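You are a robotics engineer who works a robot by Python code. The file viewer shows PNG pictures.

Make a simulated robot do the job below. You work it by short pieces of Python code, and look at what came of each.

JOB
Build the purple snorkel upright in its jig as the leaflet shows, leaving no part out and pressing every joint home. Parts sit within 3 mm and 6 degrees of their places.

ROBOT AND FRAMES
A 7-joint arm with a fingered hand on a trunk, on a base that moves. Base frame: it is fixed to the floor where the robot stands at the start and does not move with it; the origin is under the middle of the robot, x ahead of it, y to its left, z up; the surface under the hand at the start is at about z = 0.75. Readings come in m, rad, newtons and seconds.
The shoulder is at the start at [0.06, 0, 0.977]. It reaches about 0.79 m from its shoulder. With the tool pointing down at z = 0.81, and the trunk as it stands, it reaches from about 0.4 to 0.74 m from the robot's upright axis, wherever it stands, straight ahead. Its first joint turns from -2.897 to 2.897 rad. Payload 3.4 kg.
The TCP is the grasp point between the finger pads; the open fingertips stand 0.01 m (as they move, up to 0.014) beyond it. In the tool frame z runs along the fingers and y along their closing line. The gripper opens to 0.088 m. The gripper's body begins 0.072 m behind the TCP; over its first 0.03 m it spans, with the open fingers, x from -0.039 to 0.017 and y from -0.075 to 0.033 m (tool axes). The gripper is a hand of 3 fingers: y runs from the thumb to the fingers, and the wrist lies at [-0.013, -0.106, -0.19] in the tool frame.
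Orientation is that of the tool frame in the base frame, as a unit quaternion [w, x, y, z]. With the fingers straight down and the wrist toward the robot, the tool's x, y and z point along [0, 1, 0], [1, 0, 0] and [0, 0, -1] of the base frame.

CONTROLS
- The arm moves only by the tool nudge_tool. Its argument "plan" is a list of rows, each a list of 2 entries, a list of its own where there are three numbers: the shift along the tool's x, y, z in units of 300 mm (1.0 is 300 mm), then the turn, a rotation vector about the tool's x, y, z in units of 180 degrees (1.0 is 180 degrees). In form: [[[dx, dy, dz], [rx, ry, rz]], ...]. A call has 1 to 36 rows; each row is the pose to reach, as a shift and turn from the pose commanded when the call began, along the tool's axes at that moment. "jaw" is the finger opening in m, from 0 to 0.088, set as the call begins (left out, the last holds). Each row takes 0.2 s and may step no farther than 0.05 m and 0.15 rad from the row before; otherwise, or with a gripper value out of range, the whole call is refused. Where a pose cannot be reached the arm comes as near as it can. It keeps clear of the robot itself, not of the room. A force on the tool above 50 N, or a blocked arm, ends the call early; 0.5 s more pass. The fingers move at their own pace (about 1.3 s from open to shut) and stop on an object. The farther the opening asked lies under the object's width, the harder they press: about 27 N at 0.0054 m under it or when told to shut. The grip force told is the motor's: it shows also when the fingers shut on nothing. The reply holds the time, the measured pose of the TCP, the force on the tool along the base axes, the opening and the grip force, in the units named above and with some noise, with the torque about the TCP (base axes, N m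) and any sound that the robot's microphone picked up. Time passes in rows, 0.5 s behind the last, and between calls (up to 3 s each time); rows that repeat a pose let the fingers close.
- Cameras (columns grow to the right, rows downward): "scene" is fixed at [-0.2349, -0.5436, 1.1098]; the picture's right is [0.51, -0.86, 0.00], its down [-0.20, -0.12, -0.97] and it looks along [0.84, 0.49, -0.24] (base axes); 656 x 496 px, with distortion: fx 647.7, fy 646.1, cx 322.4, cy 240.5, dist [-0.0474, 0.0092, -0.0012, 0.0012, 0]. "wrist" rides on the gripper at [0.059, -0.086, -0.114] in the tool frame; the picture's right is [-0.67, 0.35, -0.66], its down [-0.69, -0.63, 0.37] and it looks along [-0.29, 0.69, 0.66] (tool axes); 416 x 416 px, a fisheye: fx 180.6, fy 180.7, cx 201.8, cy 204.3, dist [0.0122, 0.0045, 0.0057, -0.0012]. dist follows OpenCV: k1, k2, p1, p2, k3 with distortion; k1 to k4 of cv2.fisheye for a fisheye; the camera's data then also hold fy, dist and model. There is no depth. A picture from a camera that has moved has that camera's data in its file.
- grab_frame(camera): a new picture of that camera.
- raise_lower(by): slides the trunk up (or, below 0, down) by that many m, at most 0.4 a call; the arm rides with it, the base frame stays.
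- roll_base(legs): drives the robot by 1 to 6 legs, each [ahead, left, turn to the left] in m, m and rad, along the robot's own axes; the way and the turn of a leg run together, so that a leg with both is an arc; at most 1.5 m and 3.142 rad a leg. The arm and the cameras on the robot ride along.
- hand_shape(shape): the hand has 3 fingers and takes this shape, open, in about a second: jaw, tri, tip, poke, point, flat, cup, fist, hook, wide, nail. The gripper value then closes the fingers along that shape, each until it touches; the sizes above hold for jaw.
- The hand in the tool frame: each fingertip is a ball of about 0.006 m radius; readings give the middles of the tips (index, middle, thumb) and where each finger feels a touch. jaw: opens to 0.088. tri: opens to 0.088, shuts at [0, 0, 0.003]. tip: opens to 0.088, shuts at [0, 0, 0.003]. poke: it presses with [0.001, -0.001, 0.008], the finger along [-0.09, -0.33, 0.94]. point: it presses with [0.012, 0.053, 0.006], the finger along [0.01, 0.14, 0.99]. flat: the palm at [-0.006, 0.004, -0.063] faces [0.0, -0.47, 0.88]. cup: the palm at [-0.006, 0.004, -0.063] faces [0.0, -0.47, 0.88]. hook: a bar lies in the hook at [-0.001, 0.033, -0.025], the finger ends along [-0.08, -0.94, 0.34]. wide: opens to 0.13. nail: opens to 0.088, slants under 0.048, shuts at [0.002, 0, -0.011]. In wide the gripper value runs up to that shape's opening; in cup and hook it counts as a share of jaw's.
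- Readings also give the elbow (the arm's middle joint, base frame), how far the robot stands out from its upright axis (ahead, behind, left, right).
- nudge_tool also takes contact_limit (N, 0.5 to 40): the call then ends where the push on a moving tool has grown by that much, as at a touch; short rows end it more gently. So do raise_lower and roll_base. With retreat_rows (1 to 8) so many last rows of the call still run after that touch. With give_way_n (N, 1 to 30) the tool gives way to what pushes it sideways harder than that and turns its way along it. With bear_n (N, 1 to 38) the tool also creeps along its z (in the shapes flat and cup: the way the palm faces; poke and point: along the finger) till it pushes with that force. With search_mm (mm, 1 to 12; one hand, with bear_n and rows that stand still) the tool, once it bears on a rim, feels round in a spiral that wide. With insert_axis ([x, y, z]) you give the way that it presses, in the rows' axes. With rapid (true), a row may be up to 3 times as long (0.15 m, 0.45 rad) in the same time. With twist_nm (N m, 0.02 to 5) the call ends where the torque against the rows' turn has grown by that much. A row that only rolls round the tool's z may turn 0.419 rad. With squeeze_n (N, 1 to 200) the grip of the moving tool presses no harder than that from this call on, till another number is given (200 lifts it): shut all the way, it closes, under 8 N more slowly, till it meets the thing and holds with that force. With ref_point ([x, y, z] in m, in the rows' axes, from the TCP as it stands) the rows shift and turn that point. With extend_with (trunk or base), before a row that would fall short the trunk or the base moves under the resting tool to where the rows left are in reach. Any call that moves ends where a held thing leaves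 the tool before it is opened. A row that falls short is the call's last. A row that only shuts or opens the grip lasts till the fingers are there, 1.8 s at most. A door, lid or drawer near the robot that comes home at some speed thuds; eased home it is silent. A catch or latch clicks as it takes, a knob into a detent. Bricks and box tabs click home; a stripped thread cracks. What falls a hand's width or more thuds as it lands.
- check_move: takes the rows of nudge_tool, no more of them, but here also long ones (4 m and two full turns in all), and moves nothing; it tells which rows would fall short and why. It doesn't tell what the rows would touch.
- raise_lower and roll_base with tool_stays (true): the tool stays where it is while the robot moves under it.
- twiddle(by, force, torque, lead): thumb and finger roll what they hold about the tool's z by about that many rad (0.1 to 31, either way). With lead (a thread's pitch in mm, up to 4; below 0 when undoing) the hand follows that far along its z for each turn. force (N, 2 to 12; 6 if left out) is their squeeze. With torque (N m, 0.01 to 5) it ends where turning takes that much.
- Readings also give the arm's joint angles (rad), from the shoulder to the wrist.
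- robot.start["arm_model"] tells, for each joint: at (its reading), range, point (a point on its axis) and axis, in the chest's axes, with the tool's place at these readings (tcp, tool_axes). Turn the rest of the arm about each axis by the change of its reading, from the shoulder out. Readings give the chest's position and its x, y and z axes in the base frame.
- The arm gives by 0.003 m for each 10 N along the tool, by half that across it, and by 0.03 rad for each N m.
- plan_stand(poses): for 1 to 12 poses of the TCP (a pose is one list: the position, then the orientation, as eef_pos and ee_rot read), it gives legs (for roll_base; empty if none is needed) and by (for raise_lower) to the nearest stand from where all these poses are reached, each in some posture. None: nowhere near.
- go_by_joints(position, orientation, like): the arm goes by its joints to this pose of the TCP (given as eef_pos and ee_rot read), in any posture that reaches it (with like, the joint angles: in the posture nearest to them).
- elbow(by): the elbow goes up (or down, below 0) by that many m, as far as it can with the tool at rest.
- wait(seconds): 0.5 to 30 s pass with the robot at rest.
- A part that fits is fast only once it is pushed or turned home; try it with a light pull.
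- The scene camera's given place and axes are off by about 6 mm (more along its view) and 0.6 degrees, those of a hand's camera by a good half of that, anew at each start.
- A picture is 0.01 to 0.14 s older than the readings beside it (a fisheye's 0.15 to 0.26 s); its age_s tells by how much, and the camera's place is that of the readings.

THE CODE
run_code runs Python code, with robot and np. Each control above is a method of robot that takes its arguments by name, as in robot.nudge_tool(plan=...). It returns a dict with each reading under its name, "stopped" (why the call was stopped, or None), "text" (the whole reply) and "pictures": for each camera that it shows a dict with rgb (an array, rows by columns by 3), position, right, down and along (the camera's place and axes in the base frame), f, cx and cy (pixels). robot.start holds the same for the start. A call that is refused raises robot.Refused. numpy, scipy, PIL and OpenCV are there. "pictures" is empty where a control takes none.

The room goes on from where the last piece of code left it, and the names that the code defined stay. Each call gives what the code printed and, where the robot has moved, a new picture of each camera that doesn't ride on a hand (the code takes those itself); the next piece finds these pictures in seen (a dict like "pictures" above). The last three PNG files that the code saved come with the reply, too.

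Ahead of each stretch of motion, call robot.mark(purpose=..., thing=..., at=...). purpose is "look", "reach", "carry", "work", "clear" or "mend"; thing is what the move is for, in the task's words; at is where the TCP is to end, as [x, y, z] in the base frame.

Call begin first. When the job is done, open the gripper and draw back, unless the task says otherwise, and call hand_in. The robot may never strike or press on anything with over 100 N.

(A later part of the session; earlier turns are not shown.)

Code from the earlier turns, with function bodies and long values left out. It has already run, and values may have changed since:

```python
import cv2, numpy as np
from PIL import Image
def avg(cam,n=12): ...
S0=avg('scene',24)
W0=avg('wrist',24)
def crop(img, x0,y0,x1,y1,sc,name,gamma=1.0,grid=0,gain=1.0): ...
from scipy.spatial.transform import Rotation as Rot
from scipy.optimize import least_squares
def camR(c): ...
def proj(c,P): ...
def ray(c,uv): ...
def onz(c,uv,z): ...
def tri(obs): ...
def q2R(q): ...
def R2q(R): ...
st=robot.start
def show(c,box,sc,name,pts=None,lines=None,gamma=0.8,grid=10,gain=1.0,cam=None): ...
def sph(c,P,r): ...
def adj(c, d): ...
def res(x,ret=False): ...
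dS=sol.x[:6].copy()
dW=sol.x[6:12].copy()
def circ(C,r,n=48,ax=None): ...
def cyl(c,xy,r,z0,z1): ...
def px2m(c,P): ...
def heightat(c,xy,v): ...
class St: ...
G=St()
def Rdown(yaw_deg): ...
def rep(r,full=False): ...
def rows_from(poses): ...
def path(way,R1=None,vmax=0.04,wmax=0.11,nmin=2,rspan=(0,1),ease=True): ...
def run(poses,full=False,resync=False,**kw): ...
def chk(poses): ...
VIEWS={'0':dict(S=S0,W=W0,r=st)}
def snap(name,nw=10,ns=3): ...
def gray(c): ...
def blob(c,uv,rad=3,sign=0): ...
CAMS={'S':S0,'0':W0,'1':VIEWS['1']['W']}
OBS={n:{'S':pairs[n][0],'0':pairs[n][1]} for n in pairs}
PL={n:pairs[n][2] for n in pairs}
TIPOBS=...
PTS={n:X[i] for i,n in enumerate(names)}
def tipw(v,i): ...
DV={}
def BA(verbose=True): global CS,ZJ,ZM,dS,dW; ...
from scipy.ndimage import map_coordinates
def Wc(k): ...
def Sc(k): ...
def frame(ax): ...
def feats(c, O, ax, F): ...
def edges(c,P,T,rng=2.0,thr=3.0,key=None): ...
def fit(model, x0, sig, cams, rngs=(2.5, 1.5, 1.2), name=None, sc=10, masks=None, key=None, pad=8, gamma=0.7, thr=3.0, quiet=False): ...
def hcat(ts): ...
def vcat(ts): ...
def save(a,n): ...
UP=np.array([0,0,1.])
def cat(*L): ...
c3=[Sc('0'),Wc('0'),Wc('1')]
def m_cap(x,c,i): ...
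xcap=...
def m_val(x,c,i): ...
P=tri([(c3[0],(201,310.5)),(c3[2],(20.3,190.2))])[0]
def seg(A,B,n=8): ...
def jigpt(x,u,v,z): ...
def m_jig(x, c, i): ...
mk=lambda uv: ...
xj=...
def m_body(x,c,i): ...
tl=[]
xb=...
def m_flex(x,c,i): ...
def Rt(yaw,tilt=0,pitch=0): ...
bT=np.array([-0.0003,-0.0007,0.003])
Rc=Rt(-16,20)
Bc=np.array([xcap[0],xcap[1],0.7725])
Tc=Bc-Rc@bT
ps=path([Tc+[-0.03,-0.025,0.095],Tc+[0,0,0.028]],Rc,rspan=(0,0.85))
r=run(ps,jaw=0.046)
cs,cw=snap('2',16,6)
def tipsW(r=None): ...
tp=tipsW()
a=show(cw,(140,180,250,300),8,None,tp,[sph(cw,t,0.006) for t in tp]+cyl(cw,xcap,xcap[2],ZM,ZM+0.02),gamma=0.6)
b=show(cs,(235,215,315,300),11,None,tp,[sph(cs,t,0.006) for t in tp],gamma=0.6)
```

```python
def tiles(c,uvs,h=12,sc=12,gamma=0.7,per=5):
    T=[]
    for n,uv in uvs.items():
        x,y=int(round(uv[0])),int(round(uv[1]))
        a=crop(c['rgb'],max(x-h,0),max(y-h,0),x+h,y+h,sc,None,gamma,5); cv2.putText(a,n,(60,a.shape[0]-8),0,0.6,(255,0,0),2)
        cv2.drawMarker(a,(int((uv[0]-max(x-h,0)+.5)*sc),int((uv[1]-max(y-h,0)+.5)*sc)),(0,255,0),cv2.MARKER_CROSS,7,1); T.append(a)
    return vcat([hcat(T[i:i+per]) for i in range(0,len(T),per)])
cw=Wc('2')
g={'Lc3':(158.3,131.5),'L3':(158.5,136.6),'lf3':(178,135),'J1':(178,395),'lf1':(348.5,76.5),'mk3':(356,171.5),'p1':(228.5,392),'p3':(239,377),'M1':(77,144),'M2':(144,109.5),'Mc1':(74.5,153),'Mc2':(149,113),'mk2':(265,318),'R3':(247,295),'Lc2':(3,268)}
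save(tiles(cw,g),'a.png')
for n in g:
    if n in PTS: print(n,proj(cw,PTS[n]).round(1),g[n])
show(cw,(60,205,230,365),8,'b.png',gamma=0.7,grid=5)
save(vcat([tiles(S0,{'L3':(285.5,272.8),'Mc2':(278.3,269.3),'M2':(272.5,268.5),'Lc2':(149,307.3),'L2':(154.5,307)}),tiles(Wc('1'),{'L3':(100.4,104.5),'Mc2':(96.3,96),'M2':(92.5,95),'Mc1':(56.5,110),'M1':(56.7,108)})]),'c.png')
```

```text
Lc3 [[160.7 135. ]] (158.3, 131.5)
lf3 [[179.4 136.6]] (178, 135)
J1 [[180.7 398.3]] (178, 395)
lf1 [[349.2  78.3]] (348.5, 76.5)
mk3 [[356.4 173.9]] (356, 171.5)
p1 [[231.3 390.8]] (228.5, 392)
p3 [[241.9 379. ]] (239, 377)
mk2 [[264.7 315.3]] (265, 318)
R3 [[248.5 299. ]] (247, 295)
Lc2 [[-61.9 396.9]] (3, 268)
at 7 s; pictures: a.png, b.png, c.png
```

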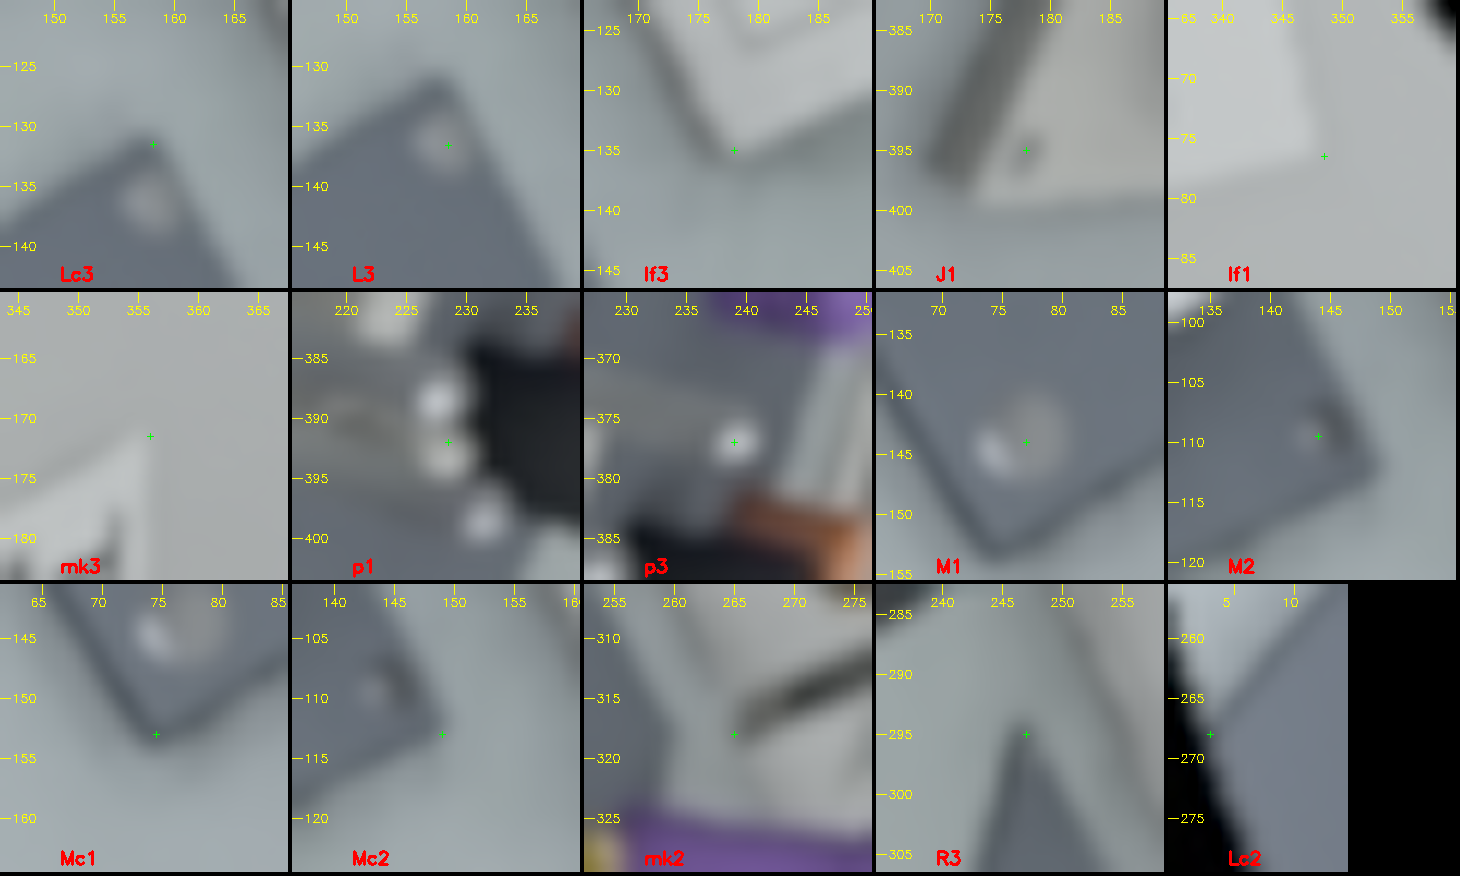

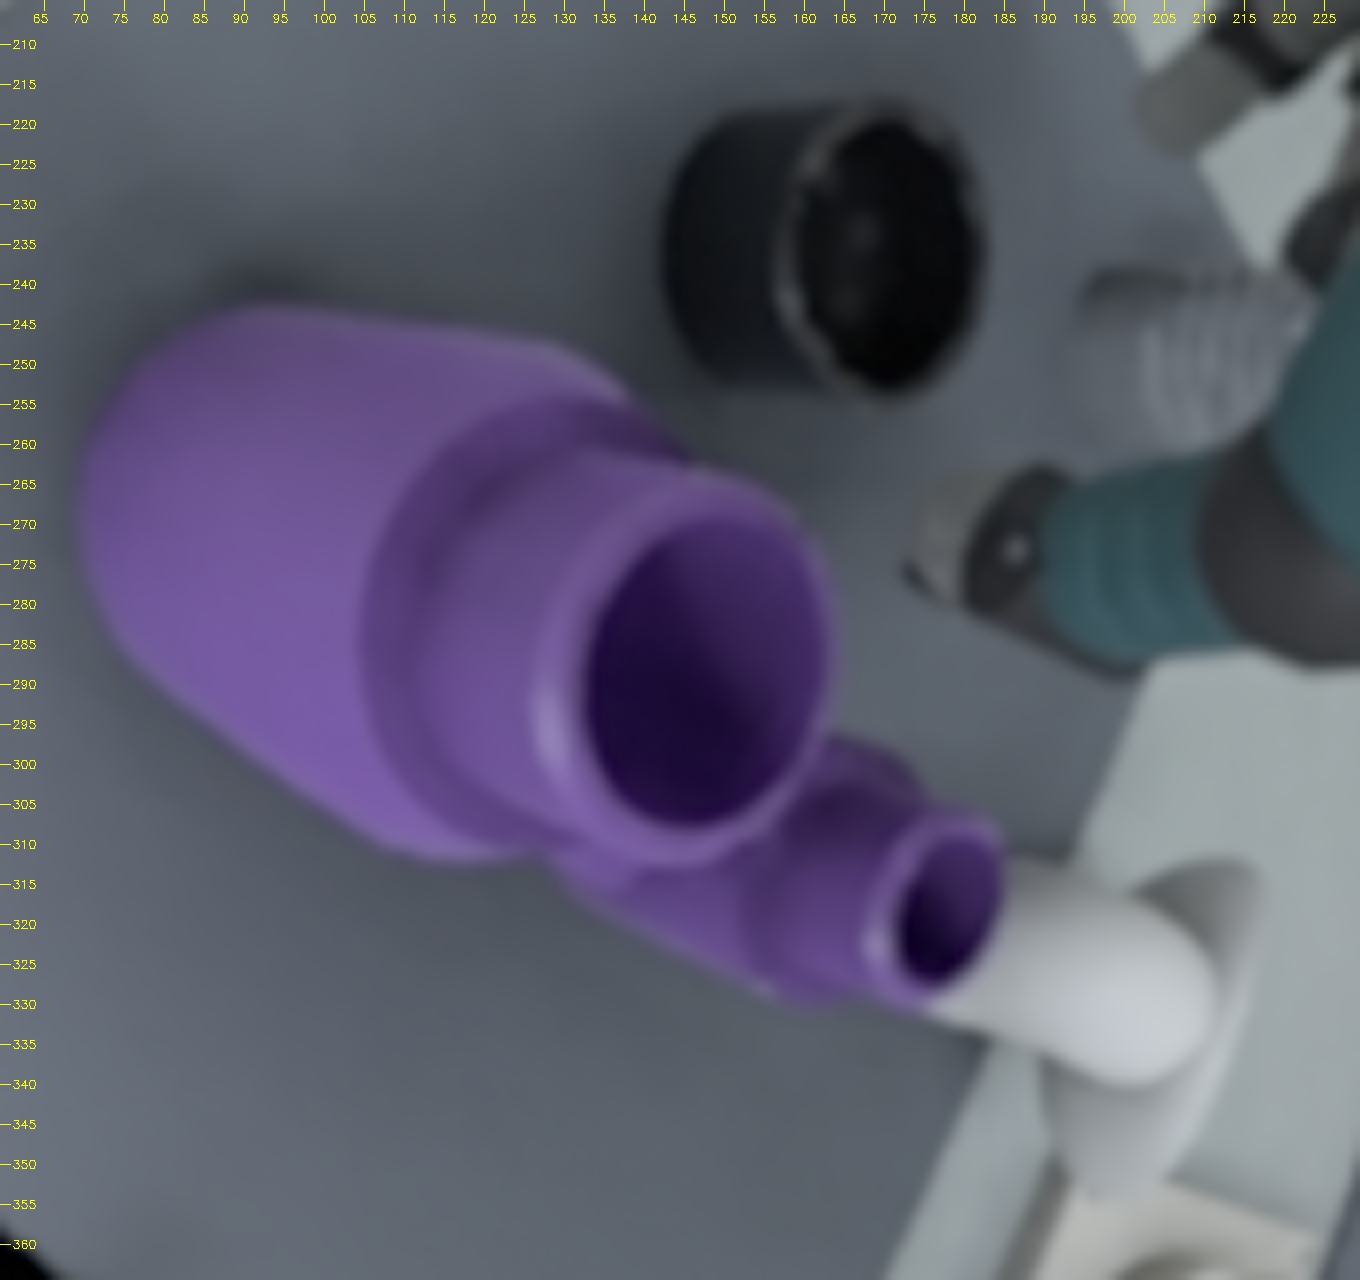

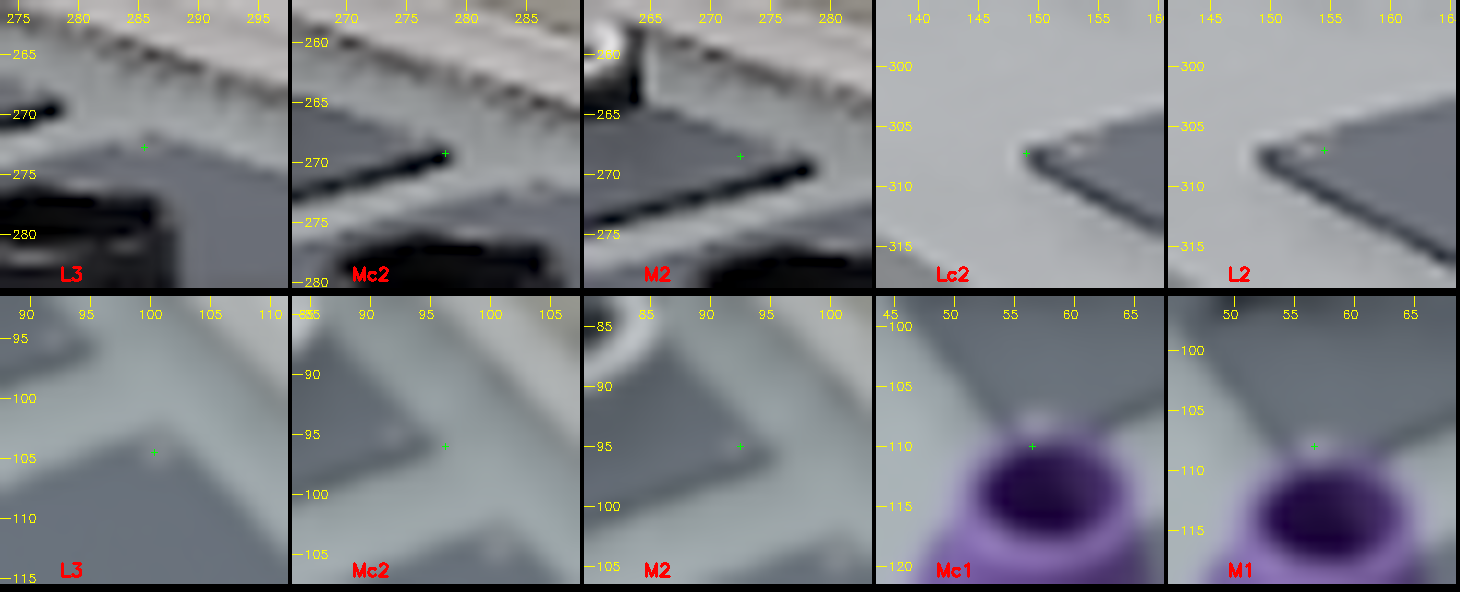

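```python
for v in VIEWS:
    r=VIEWS[v]['r']; R=q2R(r['ee_rot']); W=VIEWS[v]['W']; print(R.T@(W['position']-r['eef_pos']), (camR(W)@R).ravel())
CAMS['2']=VIEWS['2']['W']
for n,uv in {'Lc3':(158.3,130.5),'J1':(177.8,395.2),'lf1':(348.3,76.8),'mk3':(356,171.5),'p3':(239.8,376.8),'p1':(228.8,388.3),'p2':(232.2,398.6),'lf3':(177.8,135.3),'bt':(148,289.3),'bb':(178,318.5)}.items(): OBS[n]['2']=uv
OBS['L3']={'1':(100.4,104.5),'2':(157.8,136.4)};PL['L3']='mat'
OBS['Mc2']={'S':(278.8,268.8),'1':(95.8,96),'2':(149.3,112.8)};PL['Mc2']='mat'
OBS['capt']={'S':(278.2,279.3),'1':(96.7,134.5),'2':(170.3,236.2)};PL['capt']=None
OBS['valt']={'S':(201,310.5),'0':(59.3,124.5),'1':(20.3,190.2)};PL['valt']=None
TIPOBS+=[('2',0,(291.4,263.3)),('2',1,(273,242.5)),('2',2,(263.9,269.8))]
BA()
```

```text
[ 0.06   -0.088  -0.1122] [-0.6696  0.347  -0.6567 -0.685  -0.6303  0.3655 -0.2871  0.6945  0.6597]
[ 0.0605 -0.0876 -0.1134] [-0.6717  0.3479 -0.6541 -0.6847 -0.6289  0.3684 -0.2832  0.6953  0.6606]
[ 0.0594 -0.0853 -0.1131] [-0.6695  0.3484 -0.6559 -0.6855 -0.6299  0.365  -0.286   0.6941  0.6607]
L1 [0.4157 0.0081 0.7549] {'S': (-0.3, 0.2), '0': (0.1, -0.1), '1': (0.2, -0.0)}
R1 [ 0.3599 -0.1846  0.7549] {'S': (-0.1, 0.0), '0': (-0.1, 0.2), '1': (0.1, -0.5)}
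R2 [ 0.3088 -0.3615  0.7549] {'S': (-0.0, -0.0), '0': (0.7, -0.1), '1': (0.0, 0.5)}
R3 [ 0.6281 -0.2607  0.7549] {'S': (-0.1, 0.2), '0': (0.6, -0.1)}
Lc2 [0.4615 0.1894 0.7549] {'S': (0.1, -0.2), '0': (-0.4, 0.0)}
Lc3 [0.7414 0.1122 0.7549] {'S': (-0.1, -0.5), '0': (0.1, -1.0), '1': (-0.0, 0.3), '2': (0.0, 0.1)}
Lc4 [ 0.6874 -0.0762  0.7549] {'S': (-0.2, -1.0), '0': (0.1, -0.1), '1': (0.1, 0.4)}
J1 [ 0.4514 -0.0511  0.7592] {'S': (0.4, -0.1), '0': (-0.1, 0.6), '1': (-0.4, -0.1), '2': (0.1, 0.1)}
J2 [ 0.4197 -0.1596  0.7592] {'S': (0.3, -0.1), '0': (-0.2, 0.5), '1': (-0.5, -0.0)}
J3 [ 0.4829 -0.1787  0.7592] {'S': (0.1, 0.1), '0': (-0.6, -0.2)}
lf1 [0.9074 0.0454 1.0172] {'S': (-0.3, -0.1), '0': (0.8, 0.7), '1': (-0.2, 0.1), '2': (0.1, -0.0)}
lf2 [0.9939 0.4267 1.019 ] {'S': (0.1, 0.0), '0': (-0.1, -0.1)}
lf3 [0.7649 0.0864 0.7559] {'S': (-0.2, -0.1), '0': (0.4, 0.0), '1': (-0.1, 0.7), '2': (0.1, -0.1)}
mk1 [ 0.7176 -0.0947  0.7558] {'S': (0.2, -0.3), '0': (0.1, 0.1), '1': (-0.5, 0.1)}
mk2 [ 0.5961 -0.4972  0.7533] {'S': (0.1, -0.1), '0': (-1.1, 0.0)}
flo [ 0.3814 -0.3466  0.7837] {'S': (0.1, -0.1), '0': (-0.4, 0.1), '1': (0.0, -0.1)}
cage [ 0.3938 -0.2725  0.792 ] {'S': (-0.0, -0.1), '0': (0.1, 0.3), '1': (-0.2, -0.1)}
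clip [ 0.5425 -0.313   0.77  ] {'S': (-0.0, 0.0), '0': (0.1, 0.0)}
bt [0.5857 0.1107 0.825 ] {'S': (0.1, -0.1), '0': (0.1, -0.1), '1': (-0.3, 0.2), '2': (0.0, -0.0)}
bb [0.5729 0.0662 0.8129] {'S': (-0.0, 0.0), '0': (-0.2, -0.1), '1': (-0.2, 0.2), '2': (0.1, -0.1)}
ft [ 0.6578 -0.0194  0.8351] {'S': (-0.0, -0.0), '0': (0.3, -0.2), '1': (-0.1, 0.1)}
p1 [ 0.4792 -0.0755  0.8143] {'S': (-0.2, 0.2), '0': (0.3, -0.5), '1': (0.2, 0.1), '2': (-0.0, 0.0)}
p3 [ 0.486  -0.1151  0.8141] {'S': (-0.3, 0.1), '0': (0.3, -0.0), '1': (0.2, -0.1), '2': (-0.0, 0.0)}
J4 [ 0.5172 -0.0704  0.7592] {'1': (0.0, -0.0)}
L4 [ 0.684  -0.0684  0.7549] {'S': (-0.1, 0.1), '1': (0.1, -0.1)}
p2 [ 0.4517 -0.1055  0.8145] {'S': (-0.2, 0.2), '1': (0.1, -0.1), '2': (0.2, -0.0)}
mk3 [ 0.8596 -0.1391  1.017 ] {'S': (-0.0, -0.4), '0': (0.2, -0.2), '1': (-0.4, 0.0), '2': (-0.4, 0.3)}
L3 [0.7342 0.1087 0.7549] {'1': (0.0, -0.1), '2': (-0.0, 0.0)}
Mc2 [0.7489 0.1341 0.7549] {'S': (-0.1, -0.1), '1': (-0.3, 0.1), '2': (0.3, -0.0)}
capt [0.6384 0.0583 0.7752] {'S': (0.1, -0.1), '1': (0.2, -0.2), '2': (-0.1, 0.1)}
valt [0.4916 0.1059 0.7553] {'S': (0.0, 0.0), '0': (-0.2, -0.2), '1': (0.1, 0.0)}
dS [ 0.0081  0.0036 -0.0073  0.0037  0.0085 -0.0013] dW [ 0.0016 -0.0004  0.0038  0.002   0.0013  0.0031] zm,zj 0.7549157030853667 0.7592296635086304 cost 50.09215215965224
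{'0': array([ 0.0001,  0.0001, -0.0002, -0.0006,  0.0002,  0.0002]), '1': array([-0.0007, -0.0006,  0.0007, -0.0007,  0.0001, -0.0009]), '2': array([ 0.0005,  0.0003, -0.0001,  0.0044, -0.0002,  0.0011])}
[[-0.3, 0.8], [-1.3, -0.1], [0.8, -0.8], [0.2, 1.2], [0.0, 0.1], [1.1, -0.4], [-0.1, -0.2], [-0.0, -0.7], [0.4, -0.2]]
sd [0.0017 0.0012 0.0025 0.0013 0.002  0.002  0.0012 0.0019 0.0012 0.0024 0.0023 0.002  0.001  0.001 ]
at 7 s; pictures: none, as the robot has not moved
```

```python
print(W0['position'],VIEWS['1']['W']['position'],VIEWS['2']['W']['position'])
for i in range(3): print(robot.grab_frame(camera='wrist')['pictures']['wrist']['position'])
Mt=np.array([0.0595,-0.0865,-0.1135]); MR=np.array([[-0.6700,0.3478,-0.6558],[-0.6851,-0.6297,0.3662],[-0.2856,0.6946,0.6603]])
def fromeef(v):
    r=VIEWS[v]['r']; R=q2R(r['ee_rot']); c=dict(VIEWS[v]['W']); c['position']=np.array(r['eef_pos'])+R@Mt; c['right'],c['down'],c['along']=MR@R.T; return c
keep=(dict(CAMS),dS.copy(),dW.copy(),dict(DV),dict(PTS))
for v in '012': CAMS[v]=fromeef(v)
BA(False)
# forward kinematics from the joint readings
AM=st['arm_model']
def FK(r):
    R=np.eye(3); t=np.zeros(3)
    for q,q0,p,a in zip(r['joint angles'],AM['at'],AM['point'],AM['axis']):
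        a=np.array(a)/np.linalg.norm(a); Ri=Rot.from_rotvec(a*(q-q0)).as_matrix(); ti=np.array(p)-Ri@p
        t=R@ti+t; R=R@Ri
    C=np.array(r['chest axes']).T
    return C@(R@AM['tcp']+t)+r['chest position'], C@R@np.array(AM['tool_axes']).T
for v in '012':
    r=VIEWS[v]['r']; p,R=FK(r); W=VIEWS[v]['W']; print(v,p,r['eef_pos'],R.T@(W['position']-p),r['robot x, y, heading'],r['chest position'])
```

```text
[ 0.2243 -0.2163  1.1943] [ 0.4127 -0.0101  1.0242] [0.5817 0.1723 0.8875]
[0.5817 0.1723 0.8875]
[0.5817 0.1723 0.8875]
[0.5817 0.1723 0.8875]
dS [ 0.0094  0.0033 -0.0062  0.004   0.0101 -0.0009] dW [ 0.0011 -0.0006  0.0043  0.0015  0.0029  0.0043] zm,zj 0.7546788508283918 0.7590372006255441 cost 54.70558737775077
{'0': array([ 0.    ,  0.0002, -0.0001,  0.0003, -0.0002,  0.0008]), '1': array([-0.0018, -0.0012, -0.    , -0.0027,  0.0008, -0.0022]), '2': array([ 0.001 ,  0.0002,  0.0001,  0.002 , -0.0003,  0.0011])}
[[-0.3, 0.7], [-1.3, -0.2], [0.4, -0.9], [0.4, 1.2], [0.1, 0.0], [1.1, -0.3], [0.1, -0.2], [0.2, -0.8], [0.7, -0.2]]
sd [0.0017 0.0012 0.0026 0.0013 0.002  0.0021 0.0013 0.0021 0.0012 0.0024 0.0025 0.0022 0.001  0.001 ]
0 [ 0.3117 -0.2774  1.0816] [0.3124, -0.2762, 1.0821] [ 0.0612 -0.0875 -0.1126] [-0.0003, 0.0029, 0.004] [-0.0007, 0.0001, 0.9766]
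1 [ 0.4812 -0.0914  0.9102] [0.4801, -0.0925, 0.9108] [ 0.0594 -0.0882 -0.1139] [-0.0003, 0.0029, 0.004] [-0.0004, 0.0003, 0.9766]
2 [0.6387 0.0579 0.8002] [0.6374, 0.058, 0.8014] [ 0.0584 -0.0867 -0.1141] [-0.0003, 0.0029, 0.004] [0.0, 0.0011, 0.9758]
at 7 s; pictures: none, as the robot has not moved
```

```python
CAMS.update(keep[0]); dS=keep[1].copy(); dW=keep[2].copy(); DV.update(keep[3]); PTS.update(keep[4]); CS=adj(S0,dS)
T=[]
for v in '012':
    cw=adj(fromeef(v),dW); tp=tipsW(VIEWS[v]['r']); row=[]
    for i in (0,2):
        u=proj(cw,tp[i])[0]; print(v,i,u.round(1),VIEWS[v]['r']['fingertips'][i])
        row.append(show(cw,(u[0]-16,u[1]-16,u[0]+20,u[1]+20),13,None,None,[sph(cw,tp[i],0.006)],gamma=0.8,gain=1.4,grid=5))
    T.append(vcat(row))
save(hcat(T),'a.png')
```

```text
0 0 [207.3 198.8] [0.0054, 0.0488, 0.0029]
0 2 [167.8 290.6] [-0.0007, -0.0496, 0.0011]
1 0 [205.2 213.4] [-0.0002, 0.0327, 0.0036]
1 2 [175.5 272.8] [-0.0005, -0.0341, 0.0028]
2 0 [204.8 216.1] [-0.0007, 0.0288, 0.0026]
2 2 [177.8 267.9] [-0.0001, -0.0299, 0.0024]
at 7 s; pictures: a.png
```

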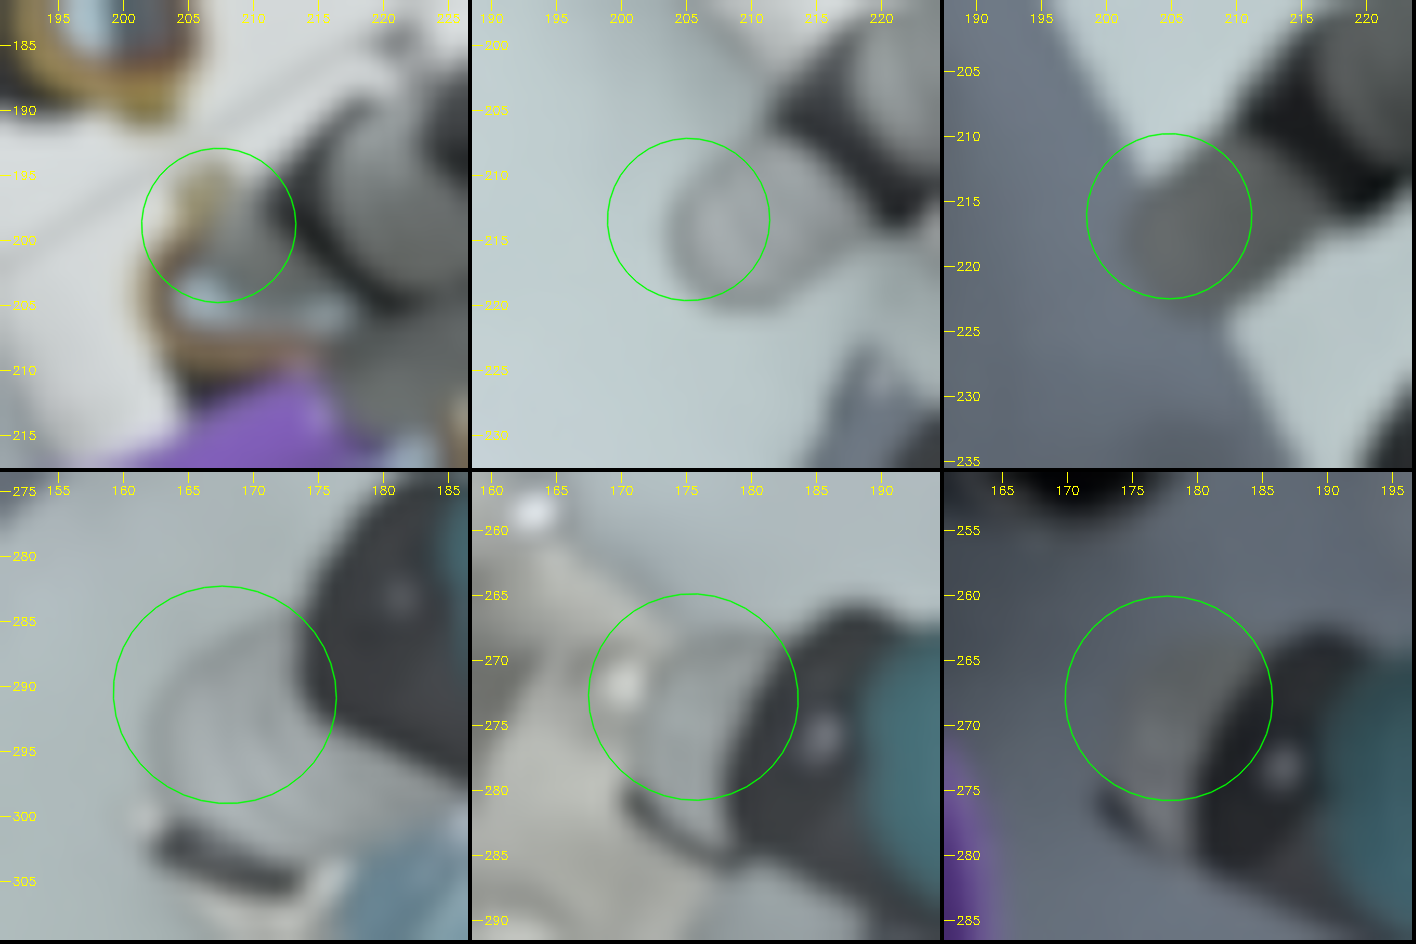

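```python
U,_,Vt=np.linalg.svd(MR); MR=U@Vt
def readpose(v):
    r=VIEWS[v]['r']; W=VIEWS[v]['W']; R1=q2R(r['ee_rot']); R2=Rot.from_matrix(camR(W).T@MR).as_matrix()
    R=Rot.from_matrix([R1,R2]).mean().as_matrix()
    p2=W['position']-R2@Mt
    return 0.5*(np.array(r['eef_pos'])+p2),R
def toolpose(v,d=None):
    p,R=VIEWS[v].setdefault('rp',readpose(v)) if 'rp' not in VIEWS[v] else VIEWS[v]['rp']
    d=DV.get(v,np.zeros(6)) if d is None else d
    return p+d[:3],Rot.from_rotvec(d[3:]).as_matrix()@R
def wcam(v,d=None,dw=None):
    p,R=toolpose(v,d); c=dict(VIEWS[v]['W']); c['position']=p+R@Mt; c['right'],c['down'],c['along']=MR@R.T
    return adj(c,dW if dw is None else dw)
Wc=wcam
DV.clear()
TIPW=[('0',2,(170.3,294.7)),('1',0,(209.3,214.8)),('1',2,(179.3,276.5)),('2',0,(207.8,218)),('2',2,(181.3,271.5))]
def BA(verbose=True):
    global dS,dW,ZM,ZJ,CS
    ns=list(OBS); wv=sorted({k for n in ns for k in OBS[n] if k!='S'})
    cam0=lambda k: adj(S0,dS) if k=='S' else wcam(k)
    X0=[]
    for n in ns:
        if n in PTS: X0.append(PTS[n])
        elif len(OBS[n])>1: X0.append(tri([(cam0(k),uv) for k,uv in OBS[n].items()])[0])
        else:
            k=list(OBS[n])[0]; X0.append(onz(cam0(k),OBS[n][k],0.76)[0])
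    nb=14+6*len(wv); ks=['S']+wv
    idx={k:[i for i,n in enumerate(ns) if k in OBS[n]] for k in ks}
    uvs={k:np.array([OBS[ns[i]][k] for i in idx[k]]) for k in ks}
    sg={k:np.array([0.25 if (ns[i][0] in 'LRJ' and ns[i][1].isdigit()) else 0.5 for i in idx[k]])[:,None] for k in ks}
    def f(x,ret=False):
        D={k:x[14+6*i:20+6*i] for i,k in enumerate(wv)}
        C={k:wcam(k,D[k],x[6:12]) for k in wv}; C['S']=adj(S0,x[:6]); X=x[nb:].reshape(-1,3)
        TPs={k:toolpose(k,D[k]) for k in wv}
        tw=lambda v,i: TPs[v][0]+TPs[v][1]@VIEWS[v]['r']['fingertips'][i]
        r=[x[:3]/[.005,.005,.009],x[3:6]/np.radians(.45),x[6:9]/.003,x[9:12]/np.radians(.3),(x[14:nb].reshape(-1,6)/[.0007,.0007,.0007,.0025,.0025,.0025]).ravel()]
        for k in ks: r.append(((proj(C[k],X[idx[k]])-uvs[k])/sg[k]).ravel())
        a=proj(C['S'],[tw(v,i) for v,i,uv in TIPOBS])-[uv for v,i,uv in TIPOBS]
        b=np.array([proj(C[v],tw(v,i))[0]-uv for v,i,uv in TIPW])
        if ret: return C,a,b
        r+=[a.ravel()/0.7,b.ravel()/0.8]
        r.append([(X[i,2]-(x[12] if PL[n]=='mat' else x[13]))/0.0002 for i,n in enumerate(ns) if PL[n]])
        return np.concatenate(r)
    s=least_squares(f,np.r_[dS,dW,ZM,ZJ,np.concatenate([DV.get(k,np.zeros(6)) for k in wv]),np.ravel(X0)],loss='soft_l1',x_scale='jac',max_nfev=40)
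    x=s.x; dS=x[:6].copy(); dW=x[6:12].copy(); ZM,ZJ=x[12:14]; C,a,b=f(x,True); CS=C['S']
    for i,k in enumerate(wv): DV[k]=x[14+6*i:20+6*i].copy()
    for n,P in zip(ns,x[nb:].reshape(-1,3)):
        PTS[n]=P
        if verbose: print(n,P,{k:tuple((proj(C[k],P)[0]-uv).round(1)) for k,uv in OBS[n].items()})
    print('dS',dS,'dW',dW,'zm,zj',ZM,ZJ,'cost',s.cost); print(DV); print(a.round(1).tolist(),b.round(1).tolist())
    print('sd',np.sqrt(np.diag(np.linalg.inv(s.jac.T@s.jac)))[:14])
BA()
c3=[Sc('0'),Wc('1'),Wc('2')]
xcap=fit(m_cap,[PTS['capt'][0],PTS['capt'][1],0.0166,0.02],[.005,.005,.002,.003],c3,masks=[lambda uv:~((uv[:,0]>274.5)&(uv[:,1]>283)),None,None],sc=10,name='a.png')
print(toolpose('2')[0],G.p)
```

```text
L1 [0.4183 0.0105 0.7535] {'S': (-0.2, 0.2), '0': (0.1, -0.1), '1': (0.1, -0.0)}
R1 [ 0.3625 -0.1822  0.7535] {'S': (-0.1, 0.1), '0': (-0.1, 0.2), '1': (0.1, -0.4)}
R2 [ 0.3116 -0.3592  0.7534] {'S': (-0.0, -0.0), '0': (0.9, -0.2), '1': (0.0, 0.5)}
R3 [ 0.6308 -0.2585  0.7535] {'S': (-0.1, 0.2), '0': (0.6, -0.1)}
Lc2 [0.4643 0.1923 0.7534] {'S': (0.1, -0.1), '0': (-0.4, -0.0)}
Lc3 [0.7433 0.1142 0.7534] {'S': (-0.0, -0.4), '0': (-0.0, -0.8), '1': (-0.0, 0.2), '2': (0.1, 0.1)}
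Lc4 [ 0.6898 -0.0738  0.7534] {'S': (-0.2, -0.9), '0': (0.1, -0.1), '1': (0.2, 0.3)}
J1 [ 0.4541 -0.0487  0.7579] {'S': (0.5, -0.2), '0': (-0.1, 0.6), '1': (-0.4, -0.1), '2': (0.0, 0.1)}
J2 [ 0.4224 -0.1572  0.7579] {'S': (0.3, -0.2), '0': (-0.2, 0.4), '1': (-0.5, 0.0)}
J3 [ 0.4853 -0.1765  0.758 ] {'S': (0.1, 0.1), '0': (-0.6, -0.2)}
lf1 [0.9093 0.0474 1.0155] {'S': (-0.3, 0.1), '0': (0.7, 0.9), '1': (0.1, -0.1), '2': (0.1, -0.1)}
lf2 [1.0016 0.4333 1.0173] {'S': (0.1, 0.0), '0': (-0.1, -0.1)}
lf3 [0.7667 0.0885 0.7545] {'S': (-0.2, -0.0), '0': (0.3, 0.2), '1': (-0.1, 0.6), '2': (0.2, -0.2)}
mk1 [ 0.7199 -0.0925  0.7544] {'S': (0.1, -0.2), '0': (0.1, 0.2), '1': (-0.4, 0.1)}
mk2 [ 0.5988 -0.4952  0.7518] {'S': (0.1, -0.1), '0': (-1.0, 0.0)}
flo [ 0.384  -0.3444  0.7822] {'S': (0.1, -0.0), '0': (-0.3, 0.1), '1': (0.1, -0.1)}
cage [ 0.3965 -0.2702  0.7906] {'S': (-0.1, -0.1), '0': (0.2, 0.3), '1': (-0.2, -0.1)}
clip [ 0.5451 -0.3108  0.7686] {'S': (-0.1, 0.0), '0': (0.2, 0.0)}
bt [0.5876 0.1127 0.8239] {'S': (0.1, -0.1), '0': (-0.0, -0.0), '1': (-0.5, 0.2), '2': (0.1, -0.1)}
bb [0.575  0.0684 0.8117] {'S': (-0.0, 0.1), '0': (-0.2, -0.0), '1': (-0.3, 0.2), '2': (0.2, -0.1)}
ft [ 0.66   -0.0172  0.8338] {'S': (-0.1, 0.0), '0': (0.2, -0.1), '1': (-0.0, 0.1)}
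p1 [ 0.4819 -0.0731  0.8128] {'S': (-0.2, 0.3), '0': (0.3, -0.6), '1': (0.2, 0.0), '2': (0.0, 0.1)}
p3 [ 0.4886 -0.1126  0.8126] {'S': (-0.4, 0.3), '0': (0.3, -0.1), '1': (0.2, -0.1), '2': (0.1, 0.0)}
J4 [ 0.5197 -0.0679  0.7579] {'1': (0.0, -0.0)}
L4 [ 0.6863 -0.0661  0.7534] {'S': (-0.1, 0.2), '1': (0.2, -0.1)}
p2 [ 0.4544 -0.103   0.8131] {'S': (-0.2, 0.3), '1': (0.1, -0.1), '2': (0.2, 0.0)}
mk3 [ 0.862  -0.137   1.0153] {'S': (-0.0, -0.2), '0': (0.0, -0.1), '1': (-0.1, 0.0), '2': (-0.2, 0.1)}
L3 [0.7361 0.1107 0.7534] {'1': (0.0, -0.1), '2': (-0.0, 0.0)}
Mc2 [0.7508 0.1361 0.7534] {'S': (-0.1, 0.0), '1': (-0.4, -0.0), '2': (0.3, -0.0)}
capt [0.6402 0.0604 0.774 ] {'S': (0.0, 0.0), '1': (0.1, -0.1), '2': (-0.1, 0.1)}
valt [0.4941 0.1081 0.754 ] {'S': (0.2, 0.0), '0': (-0.2, -0.1), '1': (-0.1, 0.0)}
dS [ 0.0076  0.0036 -0.0045  0.0042  0.0087 -0.0017] dW [-0.0007 -0.0024  0.0055  0.0024  0.0021  0.0029] zm,zj 0.7534214195941915 0.7579186637270334 cost 51.749684464016354
{'0': array([-0.0004, -0.0002, -0.0001, -0.0001, -0.002 ,  0.    ]), '1': array([ 0.0012,  0.0017, -0.0006,  0.0009, -0.0008,  0.0001]), '2': array([-0.0003, -0.0004,  0.0014, -0.0008,  0.003 , -0.0013])}
[[0.2, 0.6], [-0.7, -0.3], [0.9, -0.7], [-0.5, 1.0], [-0.8, -0.0], [0.3, -0.4], [0.6, -1.0], [0.7, -1.6], [1.1, -1.0]] [[0.6, -0.2], [-1.6, 0.8], [-0.8, -0.2], [-0.4, 0.4], [-0.5, -0.2]]
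sd [0.0024 0.0012 0.0026 0.0014 0.0027 0.0024 0.0006 0.0006 0.0008 0.0028 0.0025 0.0026 0.0011 0.0011]
x [0.6409 0.0602 0.0172 0.0212] 
  sd mm [0.12 0.15 0.11 0.22]
[0.6376 0.0573 0.8026] [0.6376 0.0573 0.8032]
at 7 s; pictures: a.png
```

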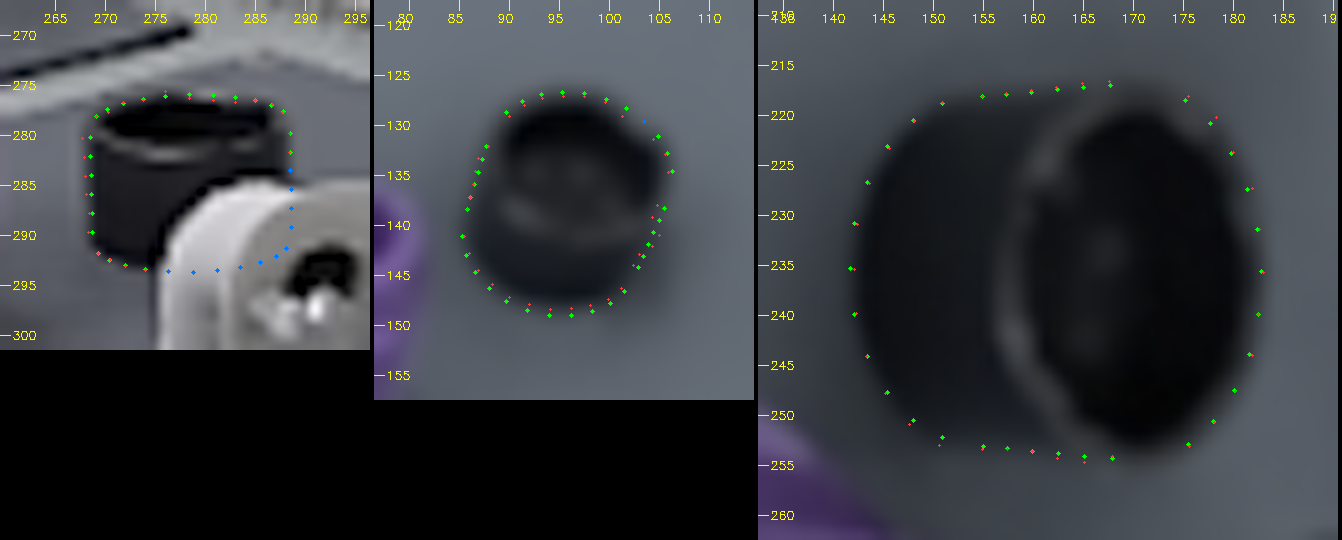

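```python
Bc=np.array([0.6407,0.0603,ZM+0.016]); Tc=Bc-Rc@bT
robot.mark(purpose='reach',thing='black purge cap',at=Tc.tolist())
r=run(path([Tc+[0,0,0.014],Tc],vmax=0.012))
def snap(name,nw=10,ns=4):
    VIEWS[name]=dict(S=avg('scene',ns),W=avg('wrist',nw),r=G.last); return Sc(name),Wc(name)
cs,cw=snap('3')
def tipsV(v):
    p,R=toolpose(v); return np.array(VIEWS[v]['r']['fingertips'])@R.T+p
def both(v,P,lines=lambda c:[],hs=30,hw=50,scs=12,scw=8,name='a.png',gamma=0.6,tips=True):
    cs,cw=Sc(v),Wc(v); tp=tipsV(v); T=[]
    for c,h,sc in((cs,hs,scs),(cw,hw,scw)):
        u=proj(c,P)[0]; T.append(show(c,(u[0]-h,u[1]-h,u[0]+h,u[1]+h),sc,None,None,([(sph(c,t,0.006),(255,255,0)) for t in tp] if tips else [])+lines(c),gamma=gamma))
    a=hcat(T)
    if name: save(a,name)
    return a
both('3',Bc,lambda c:cyl(c,xcap,xcap[2],ZM,ZM+0.021)); print(toolpose('3')[0],tipsV('3'))
```

```text
t 7.9 stop: None | pos [0.6425, 0.0609, 0.7722] err mm [ 0.8 -0.5  0.1] rot err deg [ 0.24 -0.09 -0.26]
   F [0.6, -0.1, -0.4] M [0.01, 0.0, 0.02] w 0.0457 g 0.2 tips [[-0.0007, 0.0288, 0.0026], [-0.0067, -0.0035, -0.0402], [-0.0001, -0.0299, 0.0024]]
    {"joints allow a turn about the tool's z of": [0.698, -1.396]}
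[0.6421 0.0604 0.7721] [[0.6694 0.0509 0.7699]
 [0.6408 0.0684 0.8122]
 [0.6132 0.0679 0.7698]]
at 8 s; pictures: scene, a.png
```

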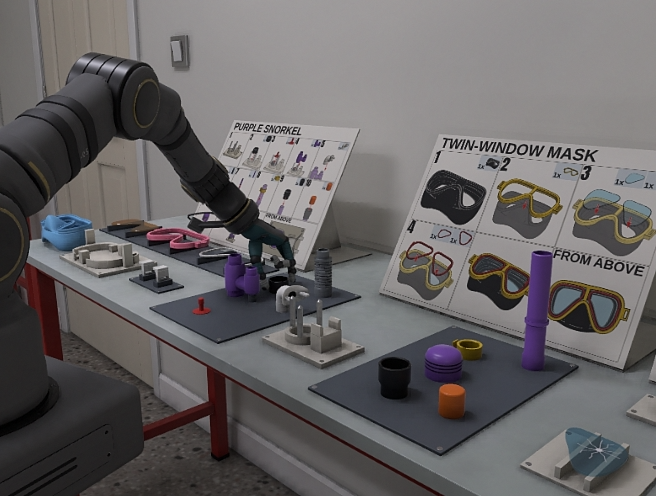

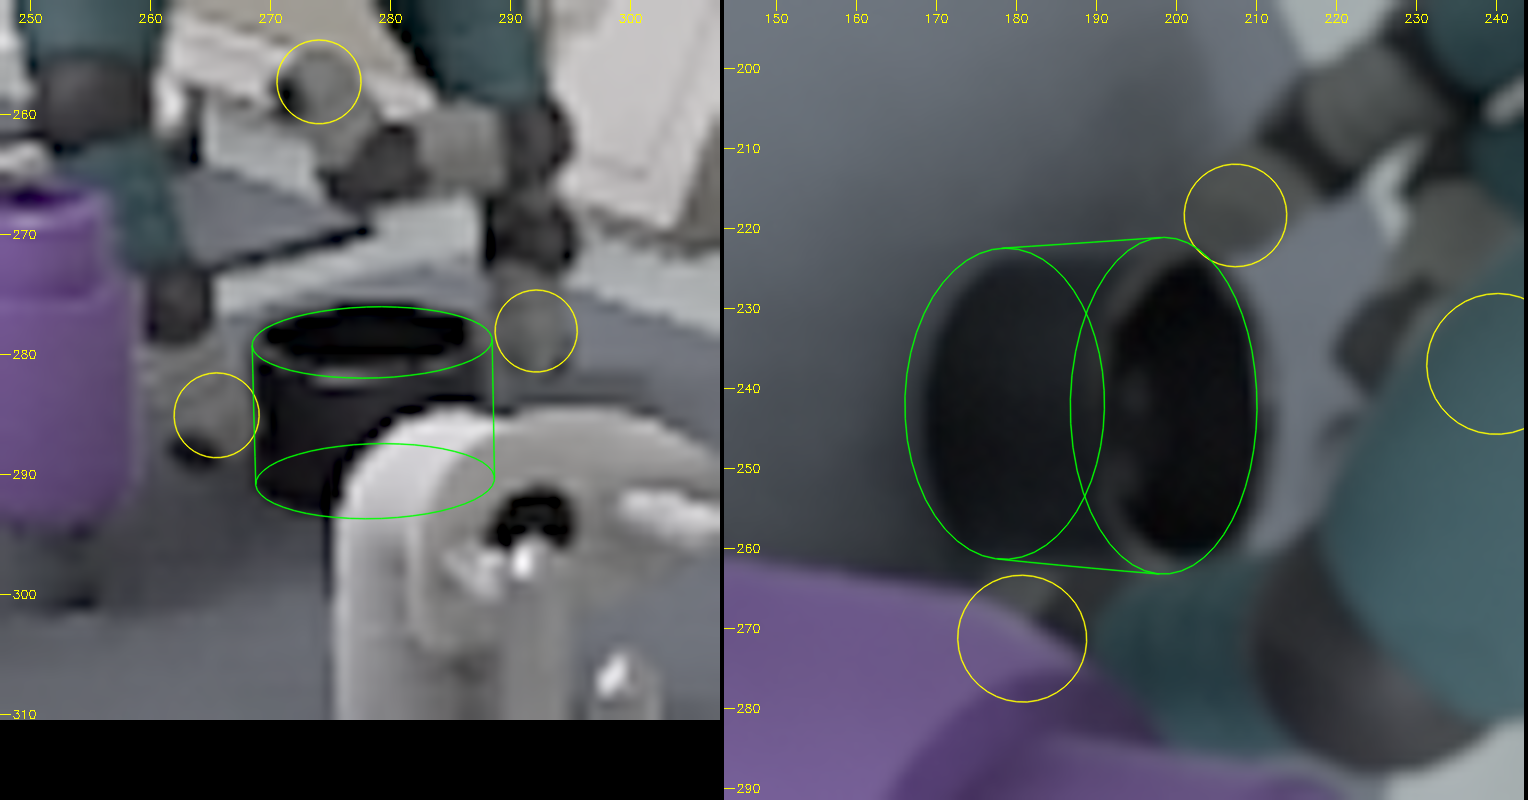

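```python
robot.mark(purpose='reach',thing='black purge cap',at=(G.p+[0,0,0.001]).tolist())
r=run([(G.p+[0,0.0003,0.001],G.R)]+[(G.p+[0,0.0003,0.001],G.R)]*3,jaw=0.0,squeeze_n=14,full=True)
cs,cw=snap('4')
both('4',Bc,lambda c:cyl(c,xcap,xcap[2],ZM,ZM+0.021)); print(toolpose('4')[0],tipsV('4'))
c3=[Sc('0'),Wc('1')]
xj=fit(m_jig,xj+np.r_[0.0028,0.0027,0,0,0,-0.0035,np.zeros(6)],[.003,.003,.03,.002,.002,.002,.002,.1,.001,.005,.005,.005],c3,masks=[mk,None],sc=7,name='b.png',pad=4)
```

```text
t: 9.3
eef_pos: [0.642, 0.0607, 0.7717]
ee_rot: [0.103, 0.788, 0.591, -0.137]
ft_force: [0.1, -0.7, -0.3]
mean force: [-0.01, -0.17, 0.29]
moment: [0.02, 0.0, 0.0]
gripper_width: 0.0306
grasp_force: 13.2
shape: tip
fingertips: [[0.0001, 0.0201, 0.004], [-0.0068, -0.0039, -0.0441], [0.0005, -0.0213, 0.0027]]
touch: [[-0.0004, 0.0164, 0.0025], -, [-0.0006, -0.0177, 0.0032]]
joint angles: [-0.141, 0.988, 0.227, 1.168, -1.115, 0.855, 1.112]
elbow: [0.2924, 0.0431, 1.0913]
joints allow a turn about the tool's z of: [0.698, -1.396]
trunk travel left (down, up): [-0.45, 0.14]
robot x, y, heading: [-0.0003, 0.0029, 0.004]
stands out: [0.687, 0.245, 0.241, 0.237]
chest position: [0.0, 0.0011, 0.9758]
chest axes: [[1.0, 0.0, -0.0001], [0.0, 1.0, -0.0008], [0.0001, 0.0008, 1.0]]
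[0.642  0.0608 0.7717] [[0.6609 0.054  0.7679]
 [0.6406 0.0701 0.8155]
 [0.6214 0.0664 0.769 ]]
x [ 0.4754 -0.0949 -1.8514  0.0185  0.0262  0.768   0.0227  0.9038  0.0039 -0.0443  0.0814  0.0402] 
  sd mm [ 0.15  0.14  4.54  0.15  0.28  0.27  0.17 12.09  0.12  0.26  0.35  0.19]
at 9 s; pictures: scene, a.png, b.png
```

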